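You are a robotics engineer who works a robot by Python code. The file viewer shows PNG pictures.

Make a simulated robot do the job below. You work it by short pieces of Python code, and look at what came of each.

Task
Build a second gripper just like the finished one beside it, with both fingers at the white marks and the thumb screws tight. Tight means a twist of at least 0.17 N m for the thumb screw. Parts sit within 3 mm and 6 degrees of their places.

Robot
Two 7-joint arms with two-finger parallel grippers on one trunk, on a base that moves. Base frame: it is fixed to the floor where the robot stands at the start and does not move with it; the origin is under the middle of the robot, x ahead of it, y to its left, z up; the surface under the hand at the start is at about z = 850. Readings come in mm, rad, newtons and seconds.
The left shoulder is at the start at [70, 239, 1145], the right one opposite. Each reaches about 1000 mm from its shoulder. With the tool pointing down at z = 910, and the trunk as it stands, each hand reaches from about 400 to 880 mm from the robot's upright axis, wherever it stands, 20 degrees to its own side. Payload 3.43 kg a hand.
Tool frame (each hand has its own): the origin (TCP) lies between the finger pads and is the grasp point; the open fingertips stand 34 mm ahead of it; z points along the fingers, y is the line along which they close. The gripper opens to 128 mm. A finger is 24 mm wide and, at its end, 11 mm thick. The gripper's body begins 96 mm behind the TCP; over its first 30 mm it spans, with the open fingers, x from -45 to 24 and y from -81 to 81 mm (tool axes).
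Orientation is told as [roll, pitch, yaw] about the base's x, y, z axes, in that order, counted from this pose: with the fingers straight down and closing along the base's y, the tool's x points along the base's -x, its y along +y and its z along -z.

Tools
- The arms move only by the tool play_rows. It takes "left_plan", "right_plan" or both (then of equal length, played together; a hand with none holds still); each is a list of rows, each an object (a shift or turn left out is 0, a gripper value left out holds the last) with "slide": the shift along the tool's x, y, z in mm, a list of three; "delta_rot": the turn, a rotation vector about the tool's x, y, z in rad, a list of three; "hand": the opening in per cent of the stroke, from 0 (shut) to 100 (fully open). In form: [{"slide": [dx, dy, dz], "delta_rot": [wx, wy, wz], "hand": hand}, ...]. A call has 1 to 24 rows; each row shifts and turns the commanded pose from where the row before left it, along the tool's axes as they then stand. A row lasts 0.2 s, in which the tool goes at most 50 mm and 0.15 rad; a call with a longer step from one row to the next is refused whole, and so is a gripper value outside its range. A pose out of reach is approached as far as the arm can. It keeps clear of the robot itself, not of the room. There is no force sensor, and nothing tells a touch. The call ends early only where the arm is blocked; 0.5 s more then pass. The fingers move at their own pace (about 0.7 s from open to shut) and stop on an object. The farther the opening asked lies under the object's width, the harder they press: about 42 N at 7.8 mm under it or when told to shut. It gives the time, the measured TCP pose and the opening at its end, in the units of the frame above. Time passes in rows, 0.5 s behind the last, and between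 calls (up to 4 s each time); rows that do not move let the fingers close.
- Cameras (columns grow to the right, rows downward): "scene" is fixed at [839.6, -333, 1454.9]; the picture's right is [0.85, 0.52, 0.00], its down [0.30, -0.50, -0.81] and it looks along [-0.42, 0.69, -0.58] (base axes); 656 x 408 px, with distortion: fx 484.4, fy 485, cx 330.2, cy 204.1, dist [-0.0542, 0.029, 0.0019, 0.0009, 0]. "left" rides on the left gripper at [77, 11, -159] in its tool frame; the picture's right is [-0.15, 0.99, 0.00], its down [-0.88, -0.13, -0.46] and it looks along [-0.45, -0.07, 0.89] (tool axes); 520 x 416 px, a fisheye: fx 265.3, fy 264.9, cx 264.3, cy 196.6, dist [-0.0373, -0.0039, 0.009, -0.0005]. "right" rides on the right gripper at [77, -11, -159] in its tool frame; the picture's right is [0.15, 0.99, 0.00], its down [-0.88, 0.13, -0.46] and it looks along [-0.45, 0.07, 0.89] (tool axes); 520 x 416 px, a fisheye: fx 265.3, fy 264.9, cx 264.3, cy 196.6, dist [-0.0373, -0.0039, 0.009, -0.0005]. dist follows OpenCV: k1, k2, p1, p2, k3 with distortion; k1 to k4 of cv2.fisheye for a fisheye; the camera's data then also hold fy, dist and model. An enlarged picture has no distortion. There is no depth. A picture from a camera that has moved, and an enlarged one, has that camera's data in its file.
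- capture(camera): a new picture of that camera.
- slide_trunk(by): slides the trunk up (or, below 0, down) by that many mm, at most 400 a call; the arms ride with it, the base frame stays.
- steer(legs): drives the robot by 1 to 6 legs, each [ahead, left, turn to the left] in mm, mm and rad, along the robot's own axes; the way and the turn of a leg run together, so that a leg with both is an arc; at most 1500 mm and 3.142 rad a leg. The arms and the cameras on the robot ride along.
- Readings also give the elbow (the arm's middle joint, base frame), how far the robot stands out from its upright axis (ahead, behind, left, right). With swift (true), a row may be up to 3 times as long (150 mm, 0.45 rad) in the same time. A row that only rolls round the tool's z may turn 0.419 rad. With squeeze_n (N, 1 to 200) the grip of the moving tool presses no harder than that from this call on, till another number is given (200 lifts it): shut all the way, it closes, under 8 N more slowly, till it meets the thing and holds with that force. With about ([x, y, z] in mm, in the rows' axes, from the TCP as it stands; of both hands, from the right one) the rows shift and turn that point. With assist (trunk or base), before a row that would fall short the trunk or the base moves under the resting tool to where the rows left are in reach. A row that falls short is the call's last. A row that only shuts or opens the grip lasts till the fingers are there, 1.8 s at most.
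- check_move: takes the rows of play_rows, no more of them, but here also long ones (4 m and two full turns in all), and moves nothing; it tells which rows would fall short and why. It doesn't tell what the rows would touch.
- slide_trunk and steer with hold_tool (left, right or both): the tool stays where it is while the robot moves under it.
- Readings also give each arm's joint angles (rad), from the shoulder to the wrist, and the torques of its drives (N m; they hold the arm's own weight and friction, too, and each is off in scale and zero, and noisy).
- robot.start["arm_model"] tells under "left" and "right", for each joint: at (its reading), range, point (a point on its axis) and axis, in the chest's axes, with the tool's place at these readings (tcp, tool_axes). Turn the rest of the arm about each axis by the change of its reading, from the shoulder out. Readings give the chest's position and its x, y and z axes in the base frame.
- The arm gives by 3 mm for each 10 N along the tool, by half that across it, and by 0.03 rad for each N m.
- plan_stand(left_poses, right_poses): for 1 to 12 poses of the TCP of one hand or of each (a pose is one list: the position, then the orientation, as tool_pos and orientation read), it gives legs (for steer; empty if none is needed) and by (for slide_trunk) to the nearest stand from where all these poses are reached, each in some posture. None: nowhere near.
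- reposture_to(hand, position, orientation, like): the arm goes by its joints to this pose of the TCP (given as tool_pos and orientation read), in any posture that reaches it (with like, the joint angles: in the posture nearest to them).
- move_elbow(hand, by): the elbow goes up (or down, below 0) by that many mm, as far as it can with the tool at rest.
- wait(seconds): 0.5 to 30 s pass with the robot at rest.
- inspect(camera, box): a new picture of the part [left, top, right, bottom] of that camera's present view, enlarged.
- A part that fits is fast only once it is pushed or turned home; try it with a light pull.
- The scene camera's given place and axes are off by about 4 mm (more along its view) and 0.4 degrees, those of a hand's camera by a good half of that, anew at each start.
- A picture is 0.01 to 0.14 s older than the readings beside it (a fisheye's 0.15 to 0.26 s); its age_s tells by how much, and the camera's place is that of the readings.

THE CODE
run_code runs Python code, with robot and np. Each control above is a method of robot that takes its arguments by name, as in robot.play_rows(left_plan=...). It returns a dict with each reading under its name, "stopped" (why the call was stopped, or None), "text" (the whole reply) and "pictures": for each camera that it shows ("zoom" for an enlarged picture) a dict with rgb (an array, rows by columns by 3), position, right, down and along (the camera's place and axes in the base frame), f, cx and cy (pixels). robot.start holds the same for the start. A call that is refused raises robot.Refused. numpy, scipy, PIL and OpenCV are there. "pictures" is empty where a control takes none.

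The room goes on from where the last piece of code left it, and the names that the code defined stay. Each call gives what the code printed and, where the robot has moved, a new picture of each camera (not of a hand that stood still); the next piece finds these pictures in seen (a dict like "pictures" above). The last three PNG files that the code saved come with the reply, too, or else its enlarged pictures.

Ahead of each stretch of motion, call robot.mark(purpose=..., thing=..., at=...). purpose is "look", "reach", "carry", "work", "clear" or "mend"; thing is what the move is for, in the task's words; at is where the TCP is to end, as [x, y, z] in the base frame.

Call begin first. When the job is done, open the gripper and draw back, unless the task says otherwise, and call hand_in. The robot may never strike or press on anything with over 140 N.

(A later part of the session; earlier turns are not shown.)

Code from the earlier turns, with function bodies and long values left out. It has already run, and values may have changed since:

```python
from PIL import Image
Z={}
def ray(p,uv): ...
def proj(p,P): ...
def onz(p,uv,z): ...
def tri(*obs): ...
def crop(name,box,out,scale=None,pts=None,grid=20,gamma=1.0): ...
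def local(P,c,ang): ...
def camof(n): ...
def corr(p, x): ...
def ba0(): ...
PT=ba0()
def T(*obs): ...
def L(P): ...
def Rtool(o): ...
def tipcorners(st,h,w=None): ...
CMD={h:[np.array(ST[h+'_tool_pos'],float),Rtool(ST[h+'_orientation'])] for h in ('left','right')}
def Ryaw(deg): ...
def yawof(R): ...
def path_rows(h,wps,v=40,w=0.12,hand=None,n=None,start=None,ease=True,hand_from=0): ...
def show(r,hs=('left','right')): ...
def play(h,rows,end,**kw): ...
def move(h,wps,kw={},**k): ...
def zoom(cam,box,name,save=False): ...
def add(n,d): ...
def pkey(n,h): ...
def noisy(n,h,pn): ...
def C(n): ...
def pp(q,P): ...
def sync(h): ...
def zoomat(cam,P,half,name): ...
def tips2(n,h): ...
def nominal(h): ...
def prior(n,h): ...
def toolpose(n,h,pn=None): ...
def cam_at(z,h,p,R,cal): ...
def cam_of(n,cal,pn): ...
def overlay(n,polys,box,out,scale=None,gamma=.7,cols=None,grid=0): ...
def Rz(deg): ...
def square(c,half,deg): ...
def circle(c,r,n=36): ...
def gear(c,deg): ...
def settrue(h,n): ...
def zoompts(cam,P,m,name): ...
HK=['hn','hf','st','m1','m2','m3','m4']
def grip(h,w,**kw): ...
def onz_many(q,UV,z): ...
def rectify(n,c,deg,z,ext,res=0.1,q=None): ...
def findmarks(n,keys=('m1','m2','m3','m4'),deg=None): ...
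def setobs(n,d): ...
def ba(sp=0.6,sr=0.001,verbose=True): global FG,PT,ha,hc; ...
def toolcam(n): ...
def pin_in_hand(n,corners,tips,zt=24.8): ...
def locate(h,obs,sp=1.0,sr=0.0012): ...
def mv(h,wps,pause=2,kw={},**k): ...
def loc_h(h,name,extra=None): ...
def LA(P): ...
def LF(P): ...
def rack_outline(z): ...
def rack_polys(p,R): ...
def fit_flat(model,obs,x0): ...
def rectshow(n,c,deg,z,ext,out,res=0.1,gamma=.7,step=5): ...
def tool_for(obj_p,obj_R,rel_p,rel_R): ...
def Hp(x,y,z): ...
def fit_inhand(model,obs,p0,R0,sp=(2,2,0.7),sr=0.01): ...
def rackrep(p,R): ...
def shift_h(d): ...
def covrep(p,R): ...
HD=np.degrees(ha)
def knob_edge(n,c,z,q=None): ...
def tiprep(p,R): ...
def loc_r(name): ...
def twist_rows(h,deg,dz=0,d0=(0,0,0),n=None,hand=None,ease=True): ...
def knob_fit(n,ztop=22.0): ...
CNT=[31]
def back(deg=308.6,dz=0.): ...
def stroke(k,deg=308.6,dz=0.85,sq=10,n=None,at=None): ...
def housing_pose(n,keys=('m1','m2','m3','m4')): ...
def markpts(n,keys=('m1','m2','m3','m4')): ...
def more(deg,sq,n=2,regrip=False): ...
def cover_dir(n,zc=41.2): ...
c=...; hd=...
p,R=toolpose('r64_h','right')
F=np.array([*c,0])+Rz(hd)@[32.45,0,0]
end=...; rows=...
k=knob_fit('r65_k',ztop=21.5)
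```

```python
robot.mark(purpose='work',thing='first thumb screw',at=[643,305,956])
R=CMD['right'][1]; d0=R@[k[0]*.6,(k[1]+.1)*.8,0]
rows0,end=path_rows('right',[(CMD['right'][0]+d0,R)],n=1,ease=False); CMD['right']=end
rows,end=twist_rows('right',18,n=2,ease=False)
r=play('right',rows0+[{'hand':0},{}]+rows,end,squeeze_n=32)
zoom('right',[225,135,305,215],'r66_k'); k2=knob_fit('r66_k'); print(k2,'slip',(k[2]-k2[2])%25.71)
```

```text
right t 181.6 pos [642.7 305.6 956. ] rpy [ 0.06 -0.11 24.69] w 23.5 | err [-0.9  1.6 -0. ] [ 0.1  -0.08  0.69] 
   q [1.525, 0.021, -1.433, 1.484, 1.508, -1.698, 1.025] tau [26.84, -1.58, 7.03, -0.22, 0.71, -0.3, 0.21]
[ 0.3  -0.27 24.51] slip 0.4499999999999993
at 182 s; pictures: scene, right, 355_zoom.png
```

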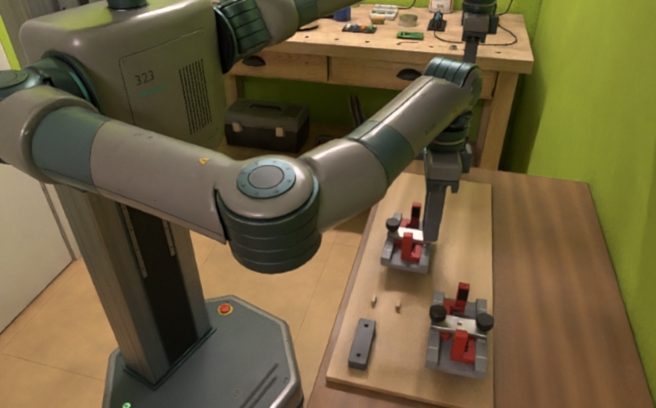

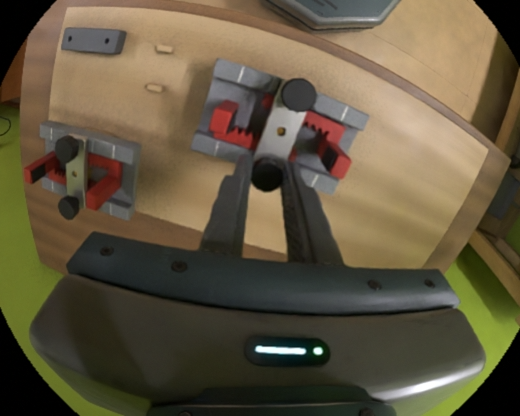

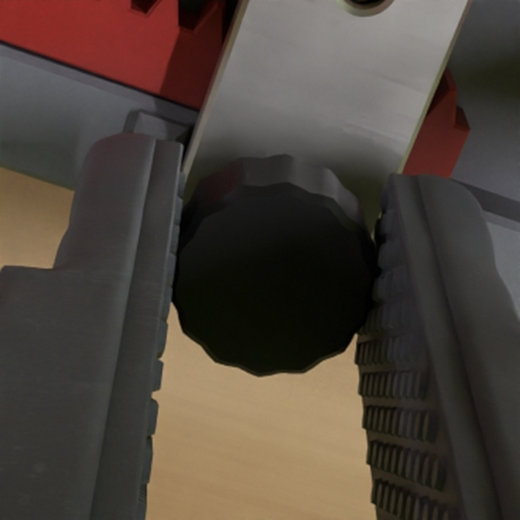

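```python
CNT[0]=66
more(13,32)
zoompts('right',[PT[k] for k in HK],12,'r68_h'); c,hd=housing_pose('r68_h')
rectshow('r68_h',c,hd,905.3,(-42,42,-58,58),'b.png',res=0.12)
```

```text
right t 182.4 pos [642.7 305.7 955.9] rpy [ 0.06 -0.11 11.86] w 23.5 | err [-0.9  1.7 -0.1] [ 0.08 -0.1   0.86] 
   q [1.518, 0.019, -1.426, 1.48, 1.501, -1.707, 1.244] tau [27.05, -1.8, 7.97, -1.06, -0.06, 0.45, 0.2]
knob [ 0.18 -0.22 24.18]
['m1', 'm2', 'm3', 'm4'] centre [611.44 297.52] turn -3.1 scale 0.9965
at 182 s; pictures: scene, right, b.png
```

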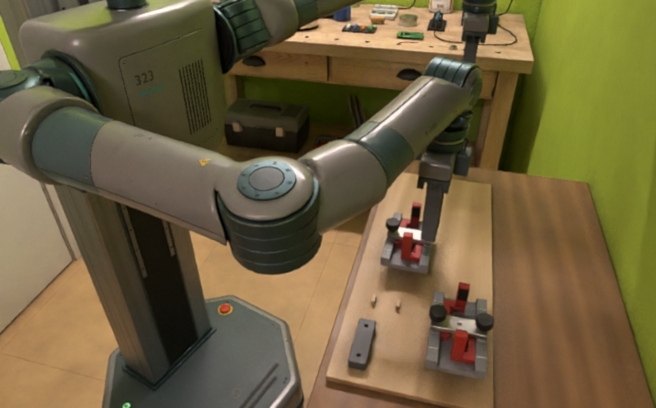

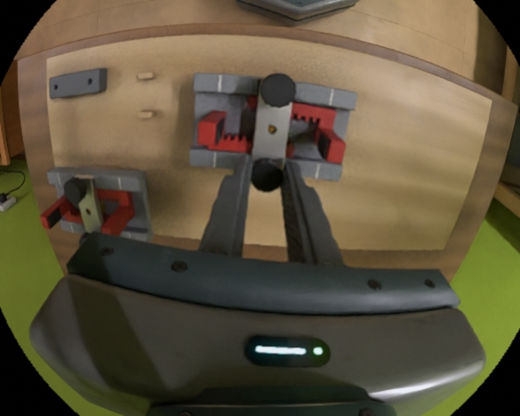

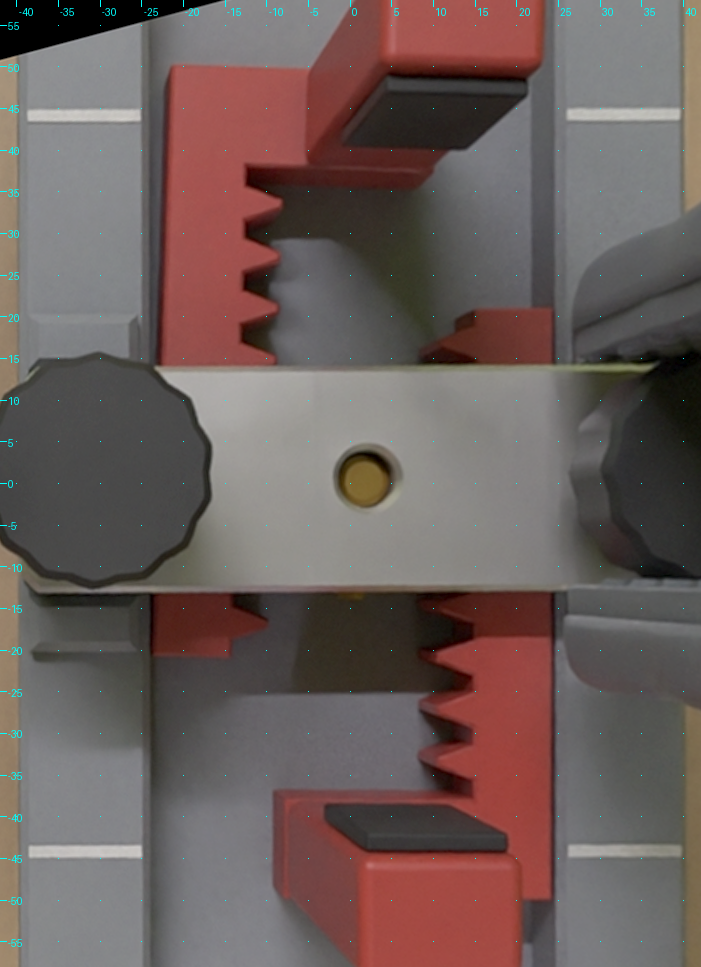

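```python
robot.mark(purpose='clear',thing='first thumb screw',at=[643,305,990])
r=play('right',[{'hand':33/1.28},{}],CMD['right'])
zoompts('right',[PT[k] for k in HK],20,'r69_h'); c,hd=housing_pose('r69_h')
rectshow('r69_h',c,hd,905.3,(-32,32,-58,58),'b.png',res=0.11)
zoomat('scene',[Hp(0,0,915)],42,'s69'); crop('s69',(120,0,520,412),'a.png',scale=2,gamma=.7,grid=0)
```

```text
right t 183.2 pos [642.8 305.7 956. ] rpy [ 0.   -0.06 11.17] w 33.3 | err [-0.8  1.7 -0. ] [ 0.01 -0.06  0.17] 
   q [1.518, 0.019, -1.426, 1.478, 1.501, -1.707, 1.258] tau [27.75, 0.19, 7.13, -0.52, -0.04, 0.06, 0.01]
['m1', 'm2', 'm3', 'm4'] centre [611.68 295.48] turn -1.52 scale 1.0003
at 183 s; pictures: scene, right, b.png, a.png
```

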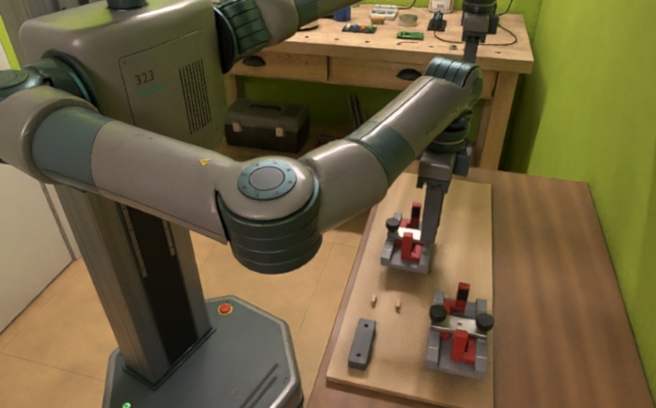

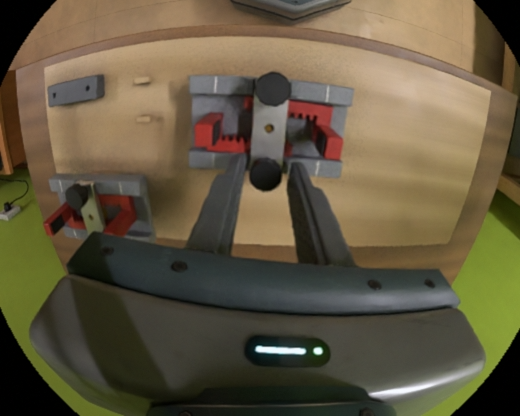

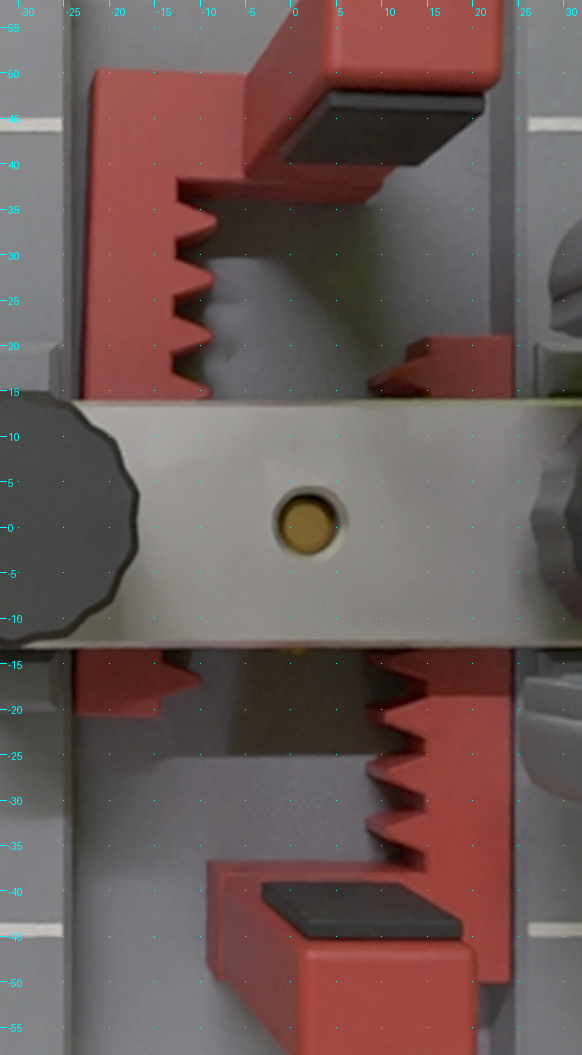

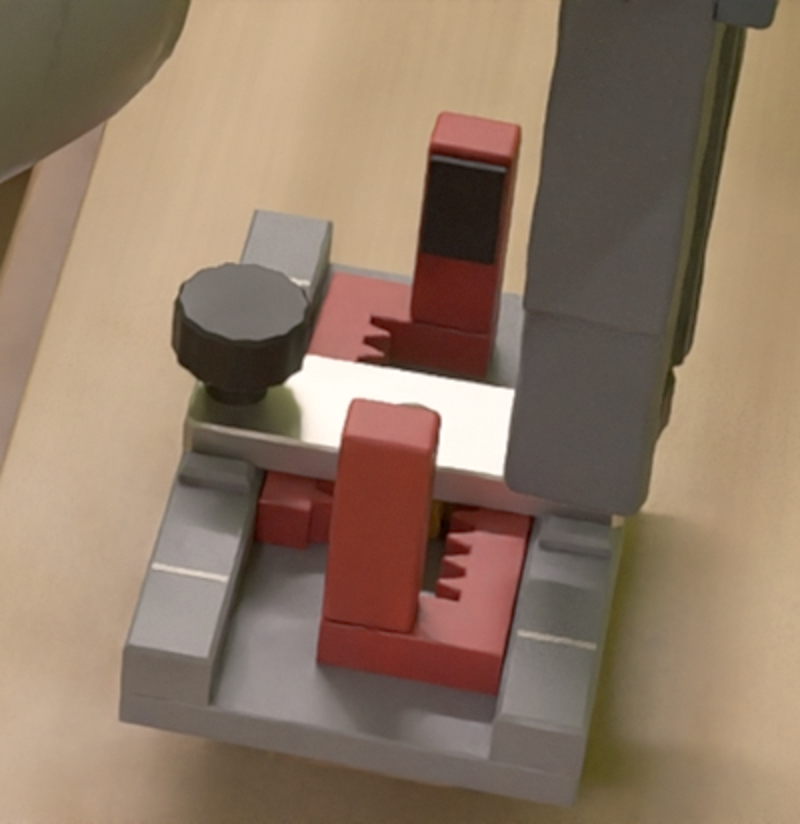

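```python
def H2(x,y,z): return np.array([c[0],c[1],0])+Rz(hd)@[x,y,z]
p,R=toolpose('r69_h','right'); CMD['right']=[p,R]
g=H2(1.5,42.8,958.5)
robot.mark(purpose='mend',thing='first finger (rack), shifted off its wall',at=g.round(1).tolist())
rows,end=path_rows('right',[(p+[0,0,30],12),(H2(16,22,996),14),(g+[0,0,28],hd),(g,hd)],v=20,n=10,hand=28,hand_from=4)
print(len(rows)); r=play('right',rows+[{},{}],end)
zoom('right',[130,90,340,230],'r70_h'); c,hd=housing_pose('r70_h'); p,R=toolpose('r70_h','right'); print('tcp',Rz(-hd)@(p-[*c,0]),yawof(R)-hd)
overlay('r70_h',rack_polys(H2(2.1,43.5,895.6),Rz(hd+88.1)),(0,0,520,520),'a.png',scale=2,grid=20)
```

```text
10
right t 185.7 pos [602.8 336.8 958.8] rpy [ 0.    0.17 15.07] w 28.5 | err [ 0.9 -0.4  0.3] [-0.04  0.17 -0.14] 
   q [1.511, -0.044, -1.417, 1.536, 1.504, -1.723, 1.307] tau [26.66, -0.55, 7.13, -0.68, -0.09, 0.12, 0.05]
['m1', 'm2', 'm3', 'm4'] centre [612.19 295.7 ] turn -1.42 scale 0.9922
tcp [  1.81156823  41.89057326 958.2323313 ] -0.26216078725880365
at 186 s; pictures: scene, right, a.png
```

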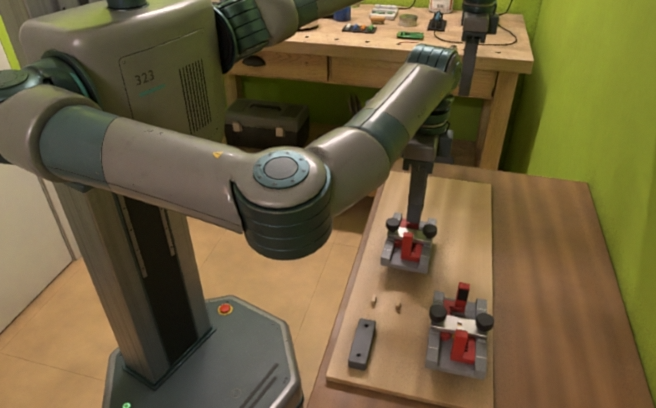

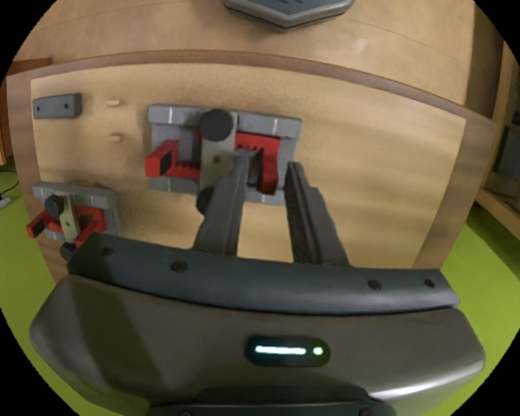

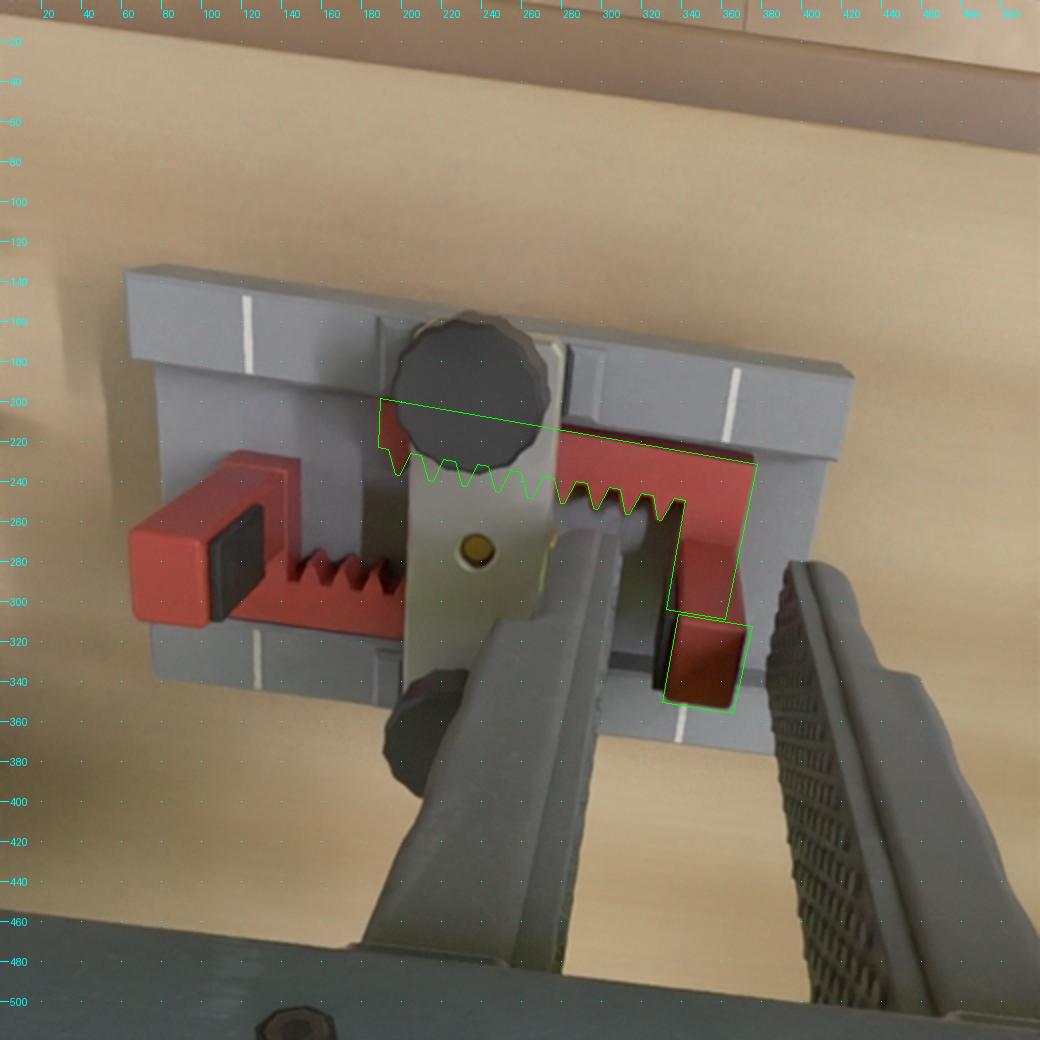

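```python
CMD['right']=[p,R]; S=lambda d: Rz(hd)@np.array(d,float)
rows0,e0=path_rows('right',[(p+S([0,0.5,0]),R)],n=1,ease=False)
rows1,end=path_rows('right',[(p+S([-1.7,1.5,0]),Rz(0.25)@R)],n=2,ease=False,start=e0)
r=play('right',rows0+[{'hand':0}]+rows1+[{},{}],end,squeeze_n=8)
zoom('right',[135,90,315,220],'r71_h'); c,hd=housing_pose('r71_h'); p,R=toolpose('r71_h','right'); print('tcp',Rz(-hd)@(p-[*c,0]),yawof(R)-hd)
rectshow('r71_h',c,hd,905.3,(-32,32,-58,58),'b.png',res=0.11)
```

```text
right t 188.0 pos [599.4 336.9 959.2] rpy [-0.06  0.   15.58] w 13.6 | err [-1.4 -0.7  1. ] [-0.04 -0.12  0.29] 
   q [1.511, -0.044, -1.417, 1.541, 1.501, -1.721, 1.306] tau [27.34, 0.01, 7.58, -0.55, -0.02, -0.01, -0.05]
['m1', 'm2', 'm3', 'm4'] centre [610.99 295.92] turn -1.2 scale 1.0011
tcp [  0.03758488  42.89255486 959.33938304] 0.04345834936934345
at 188 s; pictures: scene, right, b.png
```

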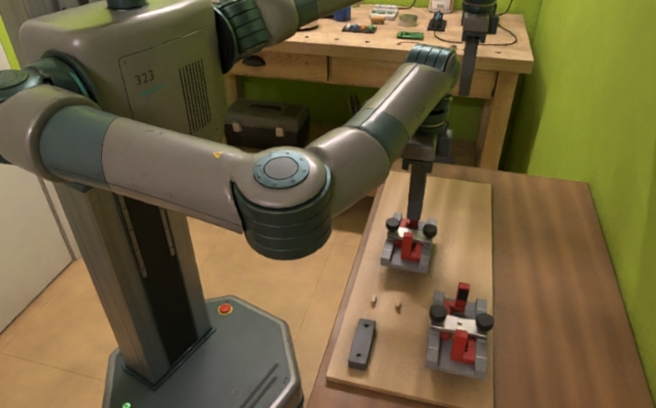

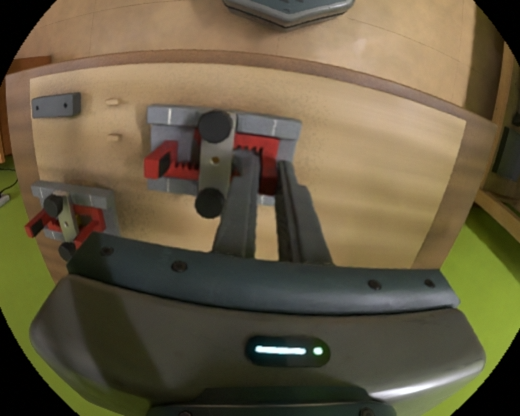

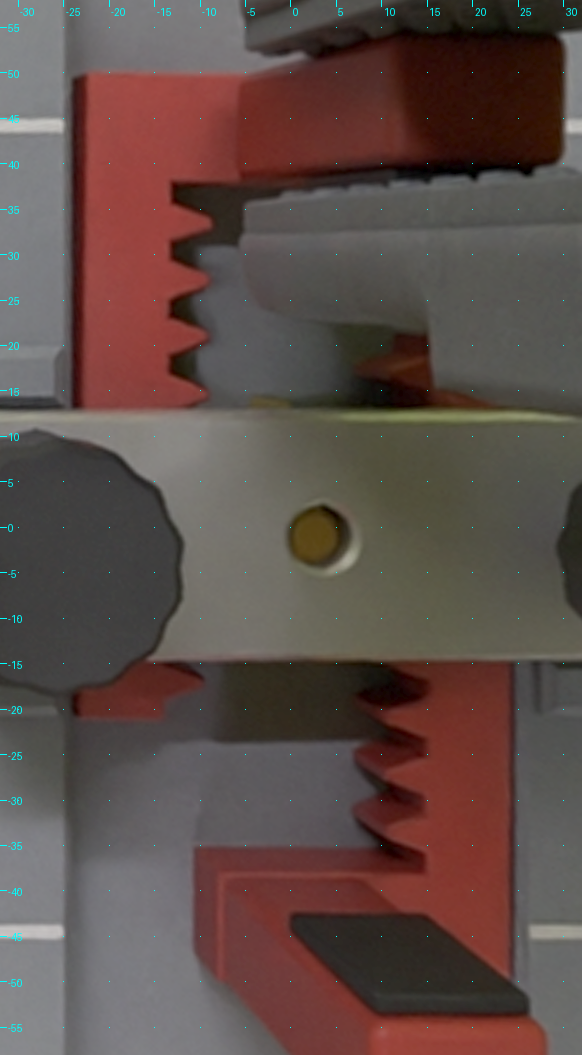

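```python
CMD['right']=[p,R]
rows,end=path_rows('right',[(p+S([-0.7,0.8,-0.4]),R)],n=1,ease=False)
r=play('right',rows+[{},{},{'hand':28/1.28},{}],end)
zoom('right',[135,90,315,220],'r72_h'); c,hd=housing_pose('r72_h')
rectshow('r72_h',c,hd,905.3,(-32,32,-58,58),'b.png',res=0.11)
```

```text
right t 189.3 pos [598.5 338.7 959. ] rpy [ 0.29 -0.06 15.53] w 28.2 | err [-0.2  0.9  0.1] [ 0.24  0.15 -0.05] 
   q [1.51, -0.042, -1.415, 1.545, 1.503, -1.719, 1.307] tau [27.68, -1.98, 7.59, -1.11, -0.01, 0.0, -0.02]
['m1', 'm2', 'm3', 'm4'] centre [611.87 296.55] turn -1.3 scale 1.0071
at 189 s; pictures: scene, right, b.png
```

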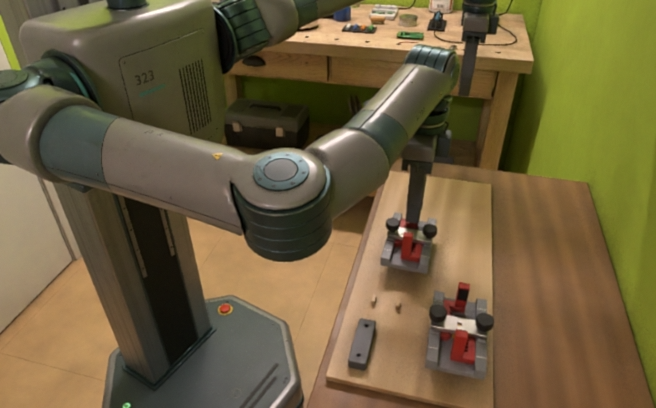

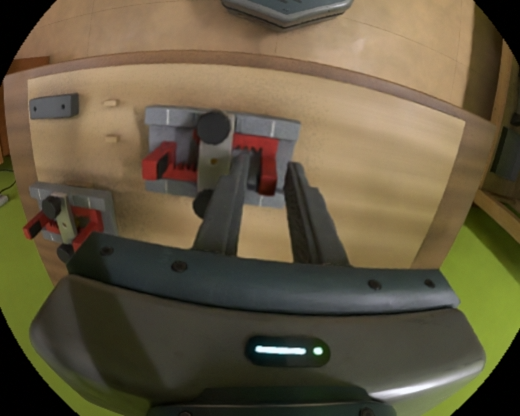

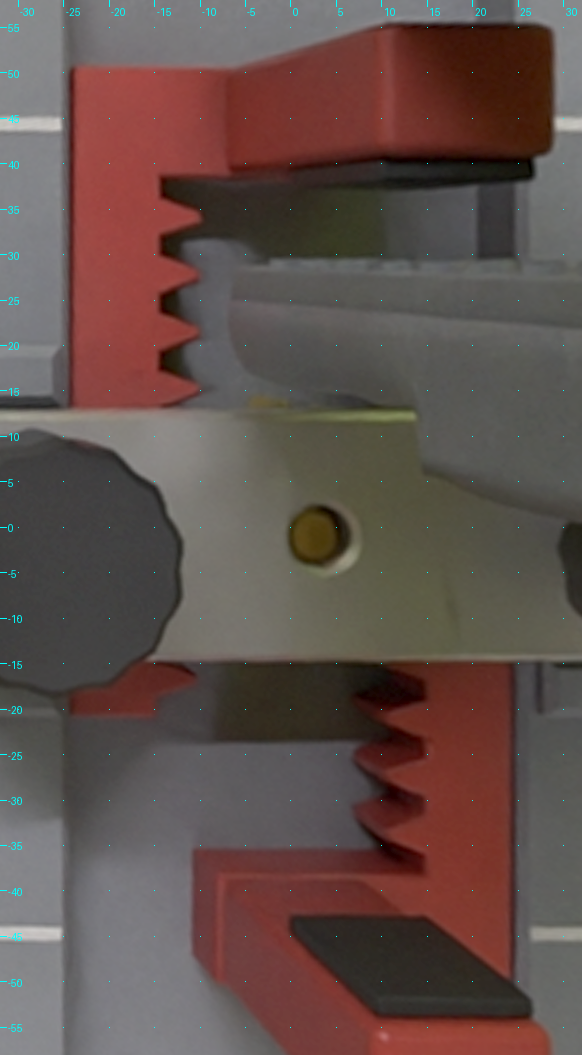

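```python
p,R=toolpose('r72_h','right'); CMD['right']=[p,R]
robot.mark(purpose='clear',thing='finished second gripper',at=[560,230,1100])
rows,end=path_rows('right',[(p+[0,0,45],R),((585,300,1060),12),((560,230,1100),8)],v=35,n=10,hand=128,hand_from=6)
print(len(rows),robot.check_move(right_plan=rows)['text'])
r=robot.play_rows(right_plan=rows+[{},{}],left_plan=[{'hand':100}]*(len(rows)+2)); CMD['right']=end; show(r)
zoompts('right',[PT[k] for k in HK],14,'r73_h')
try:
    c,hd=housing_pose('r73_h')
except Exception as e: print(e)
crop('r73_h',(0,0,520,520),'a.png',scale=2,gamma=.75,grid=0)
zoom('scene',[365,195,520,390],'s73'); crop('s73',(120,0,540,412),'b.png',scale=2,gamma=.8,grid=0)
zoomat('scene',[Hp(0,0,915)],40,'s73b'); zoomat('scene',[PT['fh']],46,'s73c')
I=Image.new('RGB',(1520,824)); I.paste(Image.fromarray(Z['s73b']['rgb'][:,140:520]).resize((760,824)),(0,0)); I.paste(Image.fromarray(Z['s73c']['rgb'][:,140:520]).resize((760,824)),(760,0)); I.save('c.png')
```

```text
10 every row is in reach
left t 191.8 pos [ 559.   691.  1058.8] rpy [-0.29  0.4  17.07] w 128.0 | err [ 0.3  1.3 -0.1] [-0.12  0.2   0.06] 
   q [2.046, 1.321, -1.756, 1.873, 1.772, -1.799, 0.859] tau [13.32, -8.05, 10.56, -1.37, 0.12, -0.05, 0.24]
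right t 191.8 pos [ 560.8  230.1 1099.2] rpy [-0.17  0.11  7.96] w 128.3 | err [ 0.8  0.1 -0.8] [-0.19  0.09 -0.04] 
   q [1.838, 0.202, -1.401, 1.798, 1.878, -1.724, 1.504] tau [25.69, 2.55, 7.54, -3.1, 0.04, 0.0, -0.09]
['m1', 'm2', 'm3', 'm4'] centre [612.04 295.02] turn -1.29 scale 1.0031
at 192 s; pictures: scene, right, left, a.png, b.png, c.png
```

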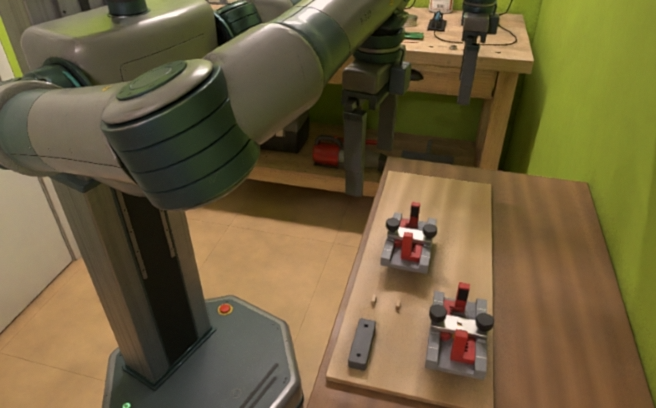

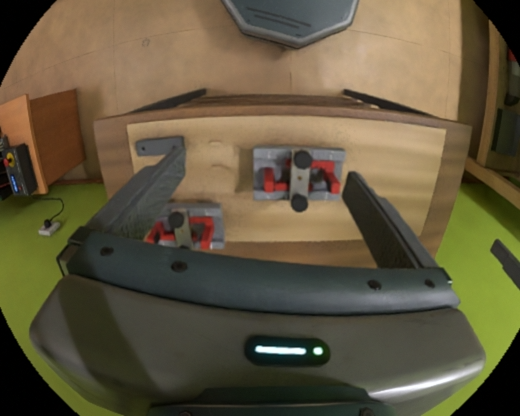

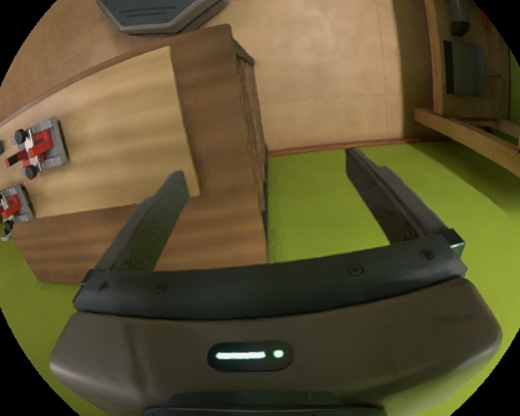

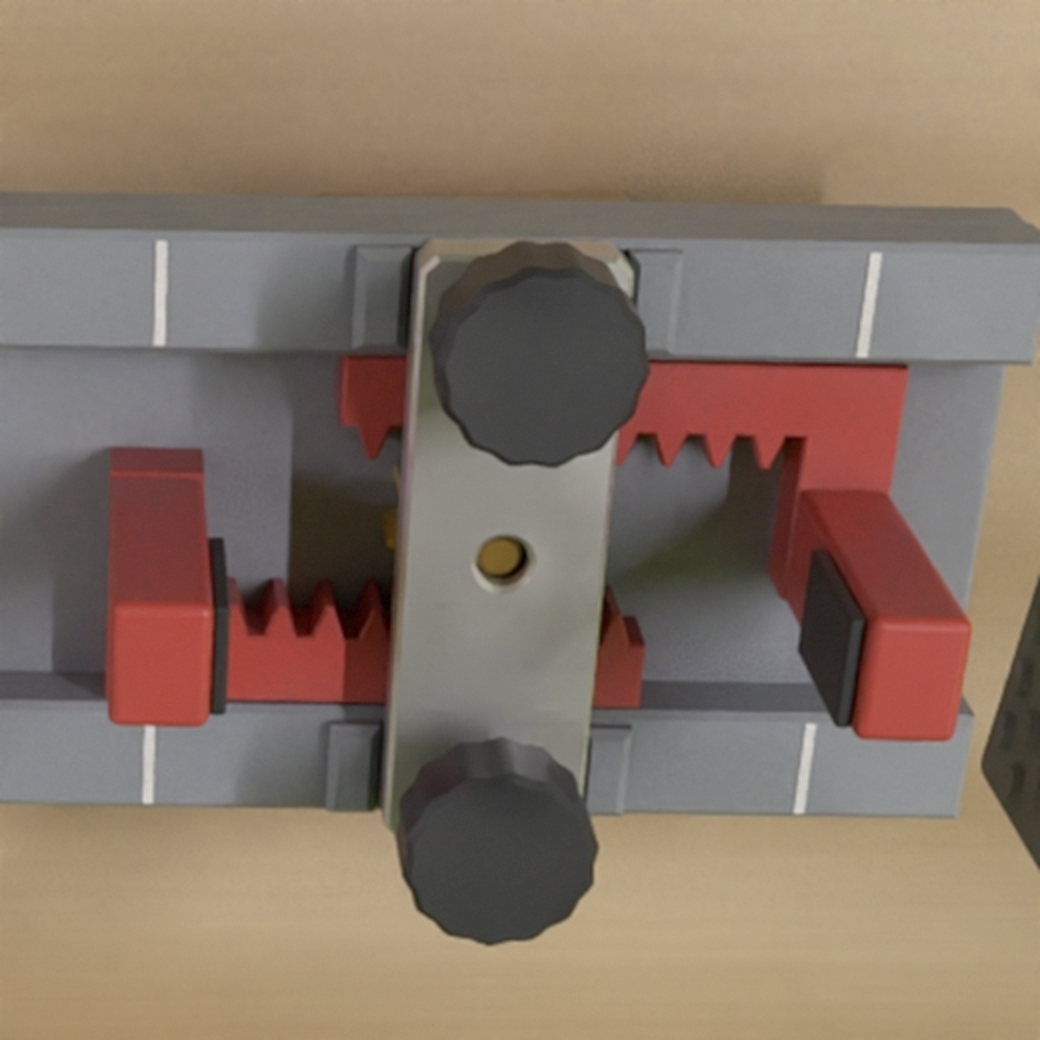

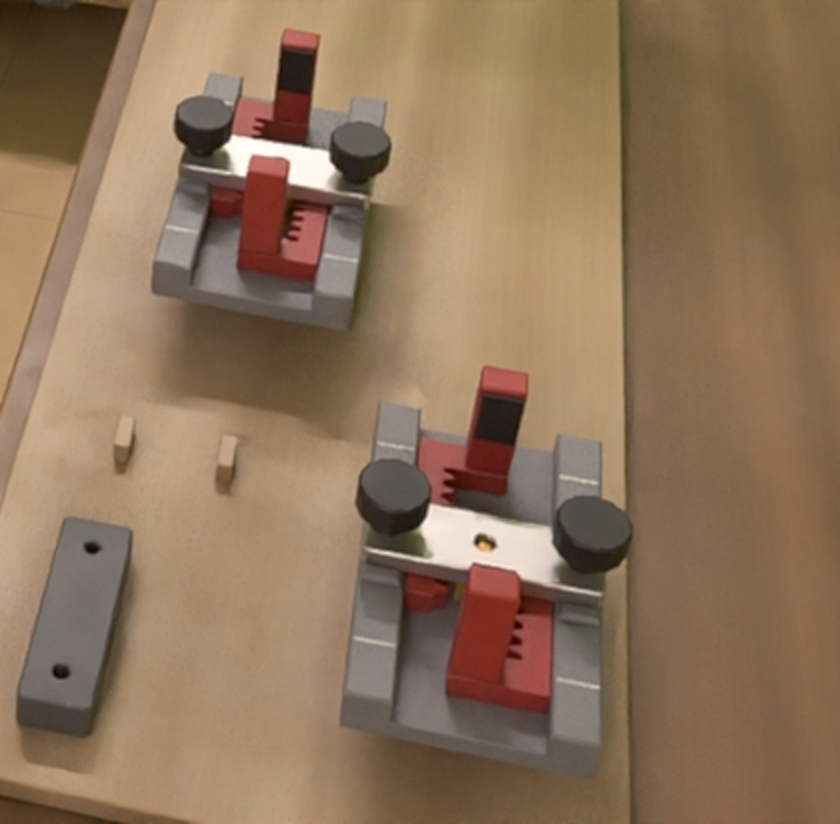

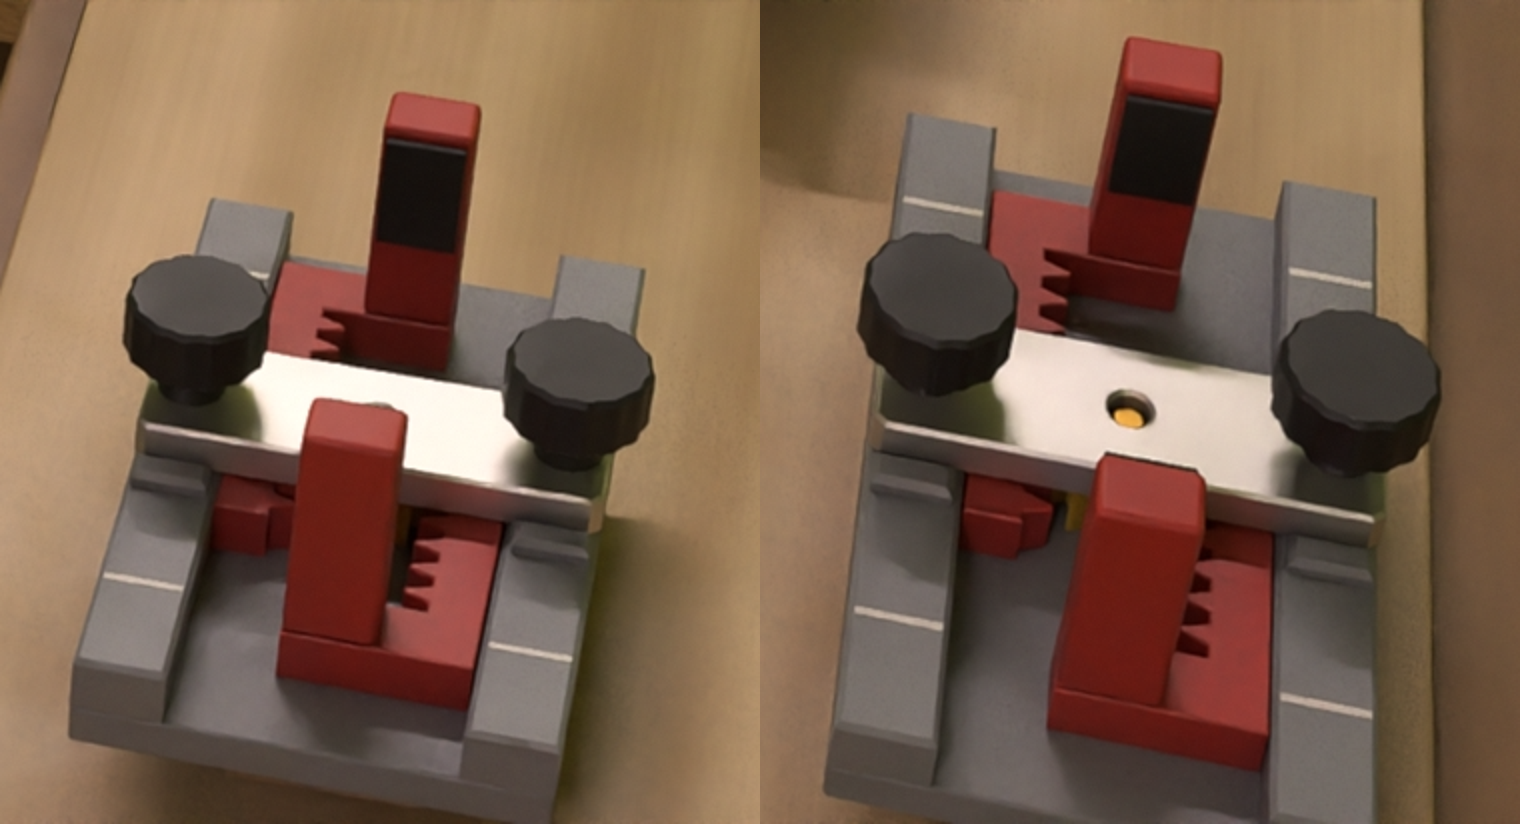

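```python
def L2(P): return local(P,np.array([*c,0]),np.radians(hd))
q=C('r73_h')
print('near rack head/back',L2(onz(q,(453.5,183),905.3)),'tail/back',L2(onz(q,(172,178.5),905.3)))
print('far rack foot corners',L2(onz(q,(55.5,236.5),905.3)),L2(onz(q,(101,237.5),905.3)),'tail/back',L2(onz(q,(320,353),905.3)))
print('knob near',T(('r73_h',(271.5,182)),('s73b',(140+198/2,299/2))),'knob far',T(('r73_h',(249,426)),('s73b',(140+580/2,363/2))))
print('finished knobs',PT['kn'][2].round(1),PT['kf'][2].round(1))
```

```text
near rack head/back [-23.9  50.5 905.3] tail/back [-23.9 -20.6 905.3]
far rack foot corners [ -7.8 -49.8 905.3] [ -7.8 -38.1 905.3] tail/back [ 24.2  21.4 905.3]
knob near (array([580.5, 286.5, 933.2]), [0.3, 0.3]) knob far (array([643. , 303.5, 933.1]), [0.4, 0.4])
finished knobs 934.4 933.3
at 192 s; pictures: none, as the robot has not moved
```

Request:
hand_in()

```text
Handed in.
```

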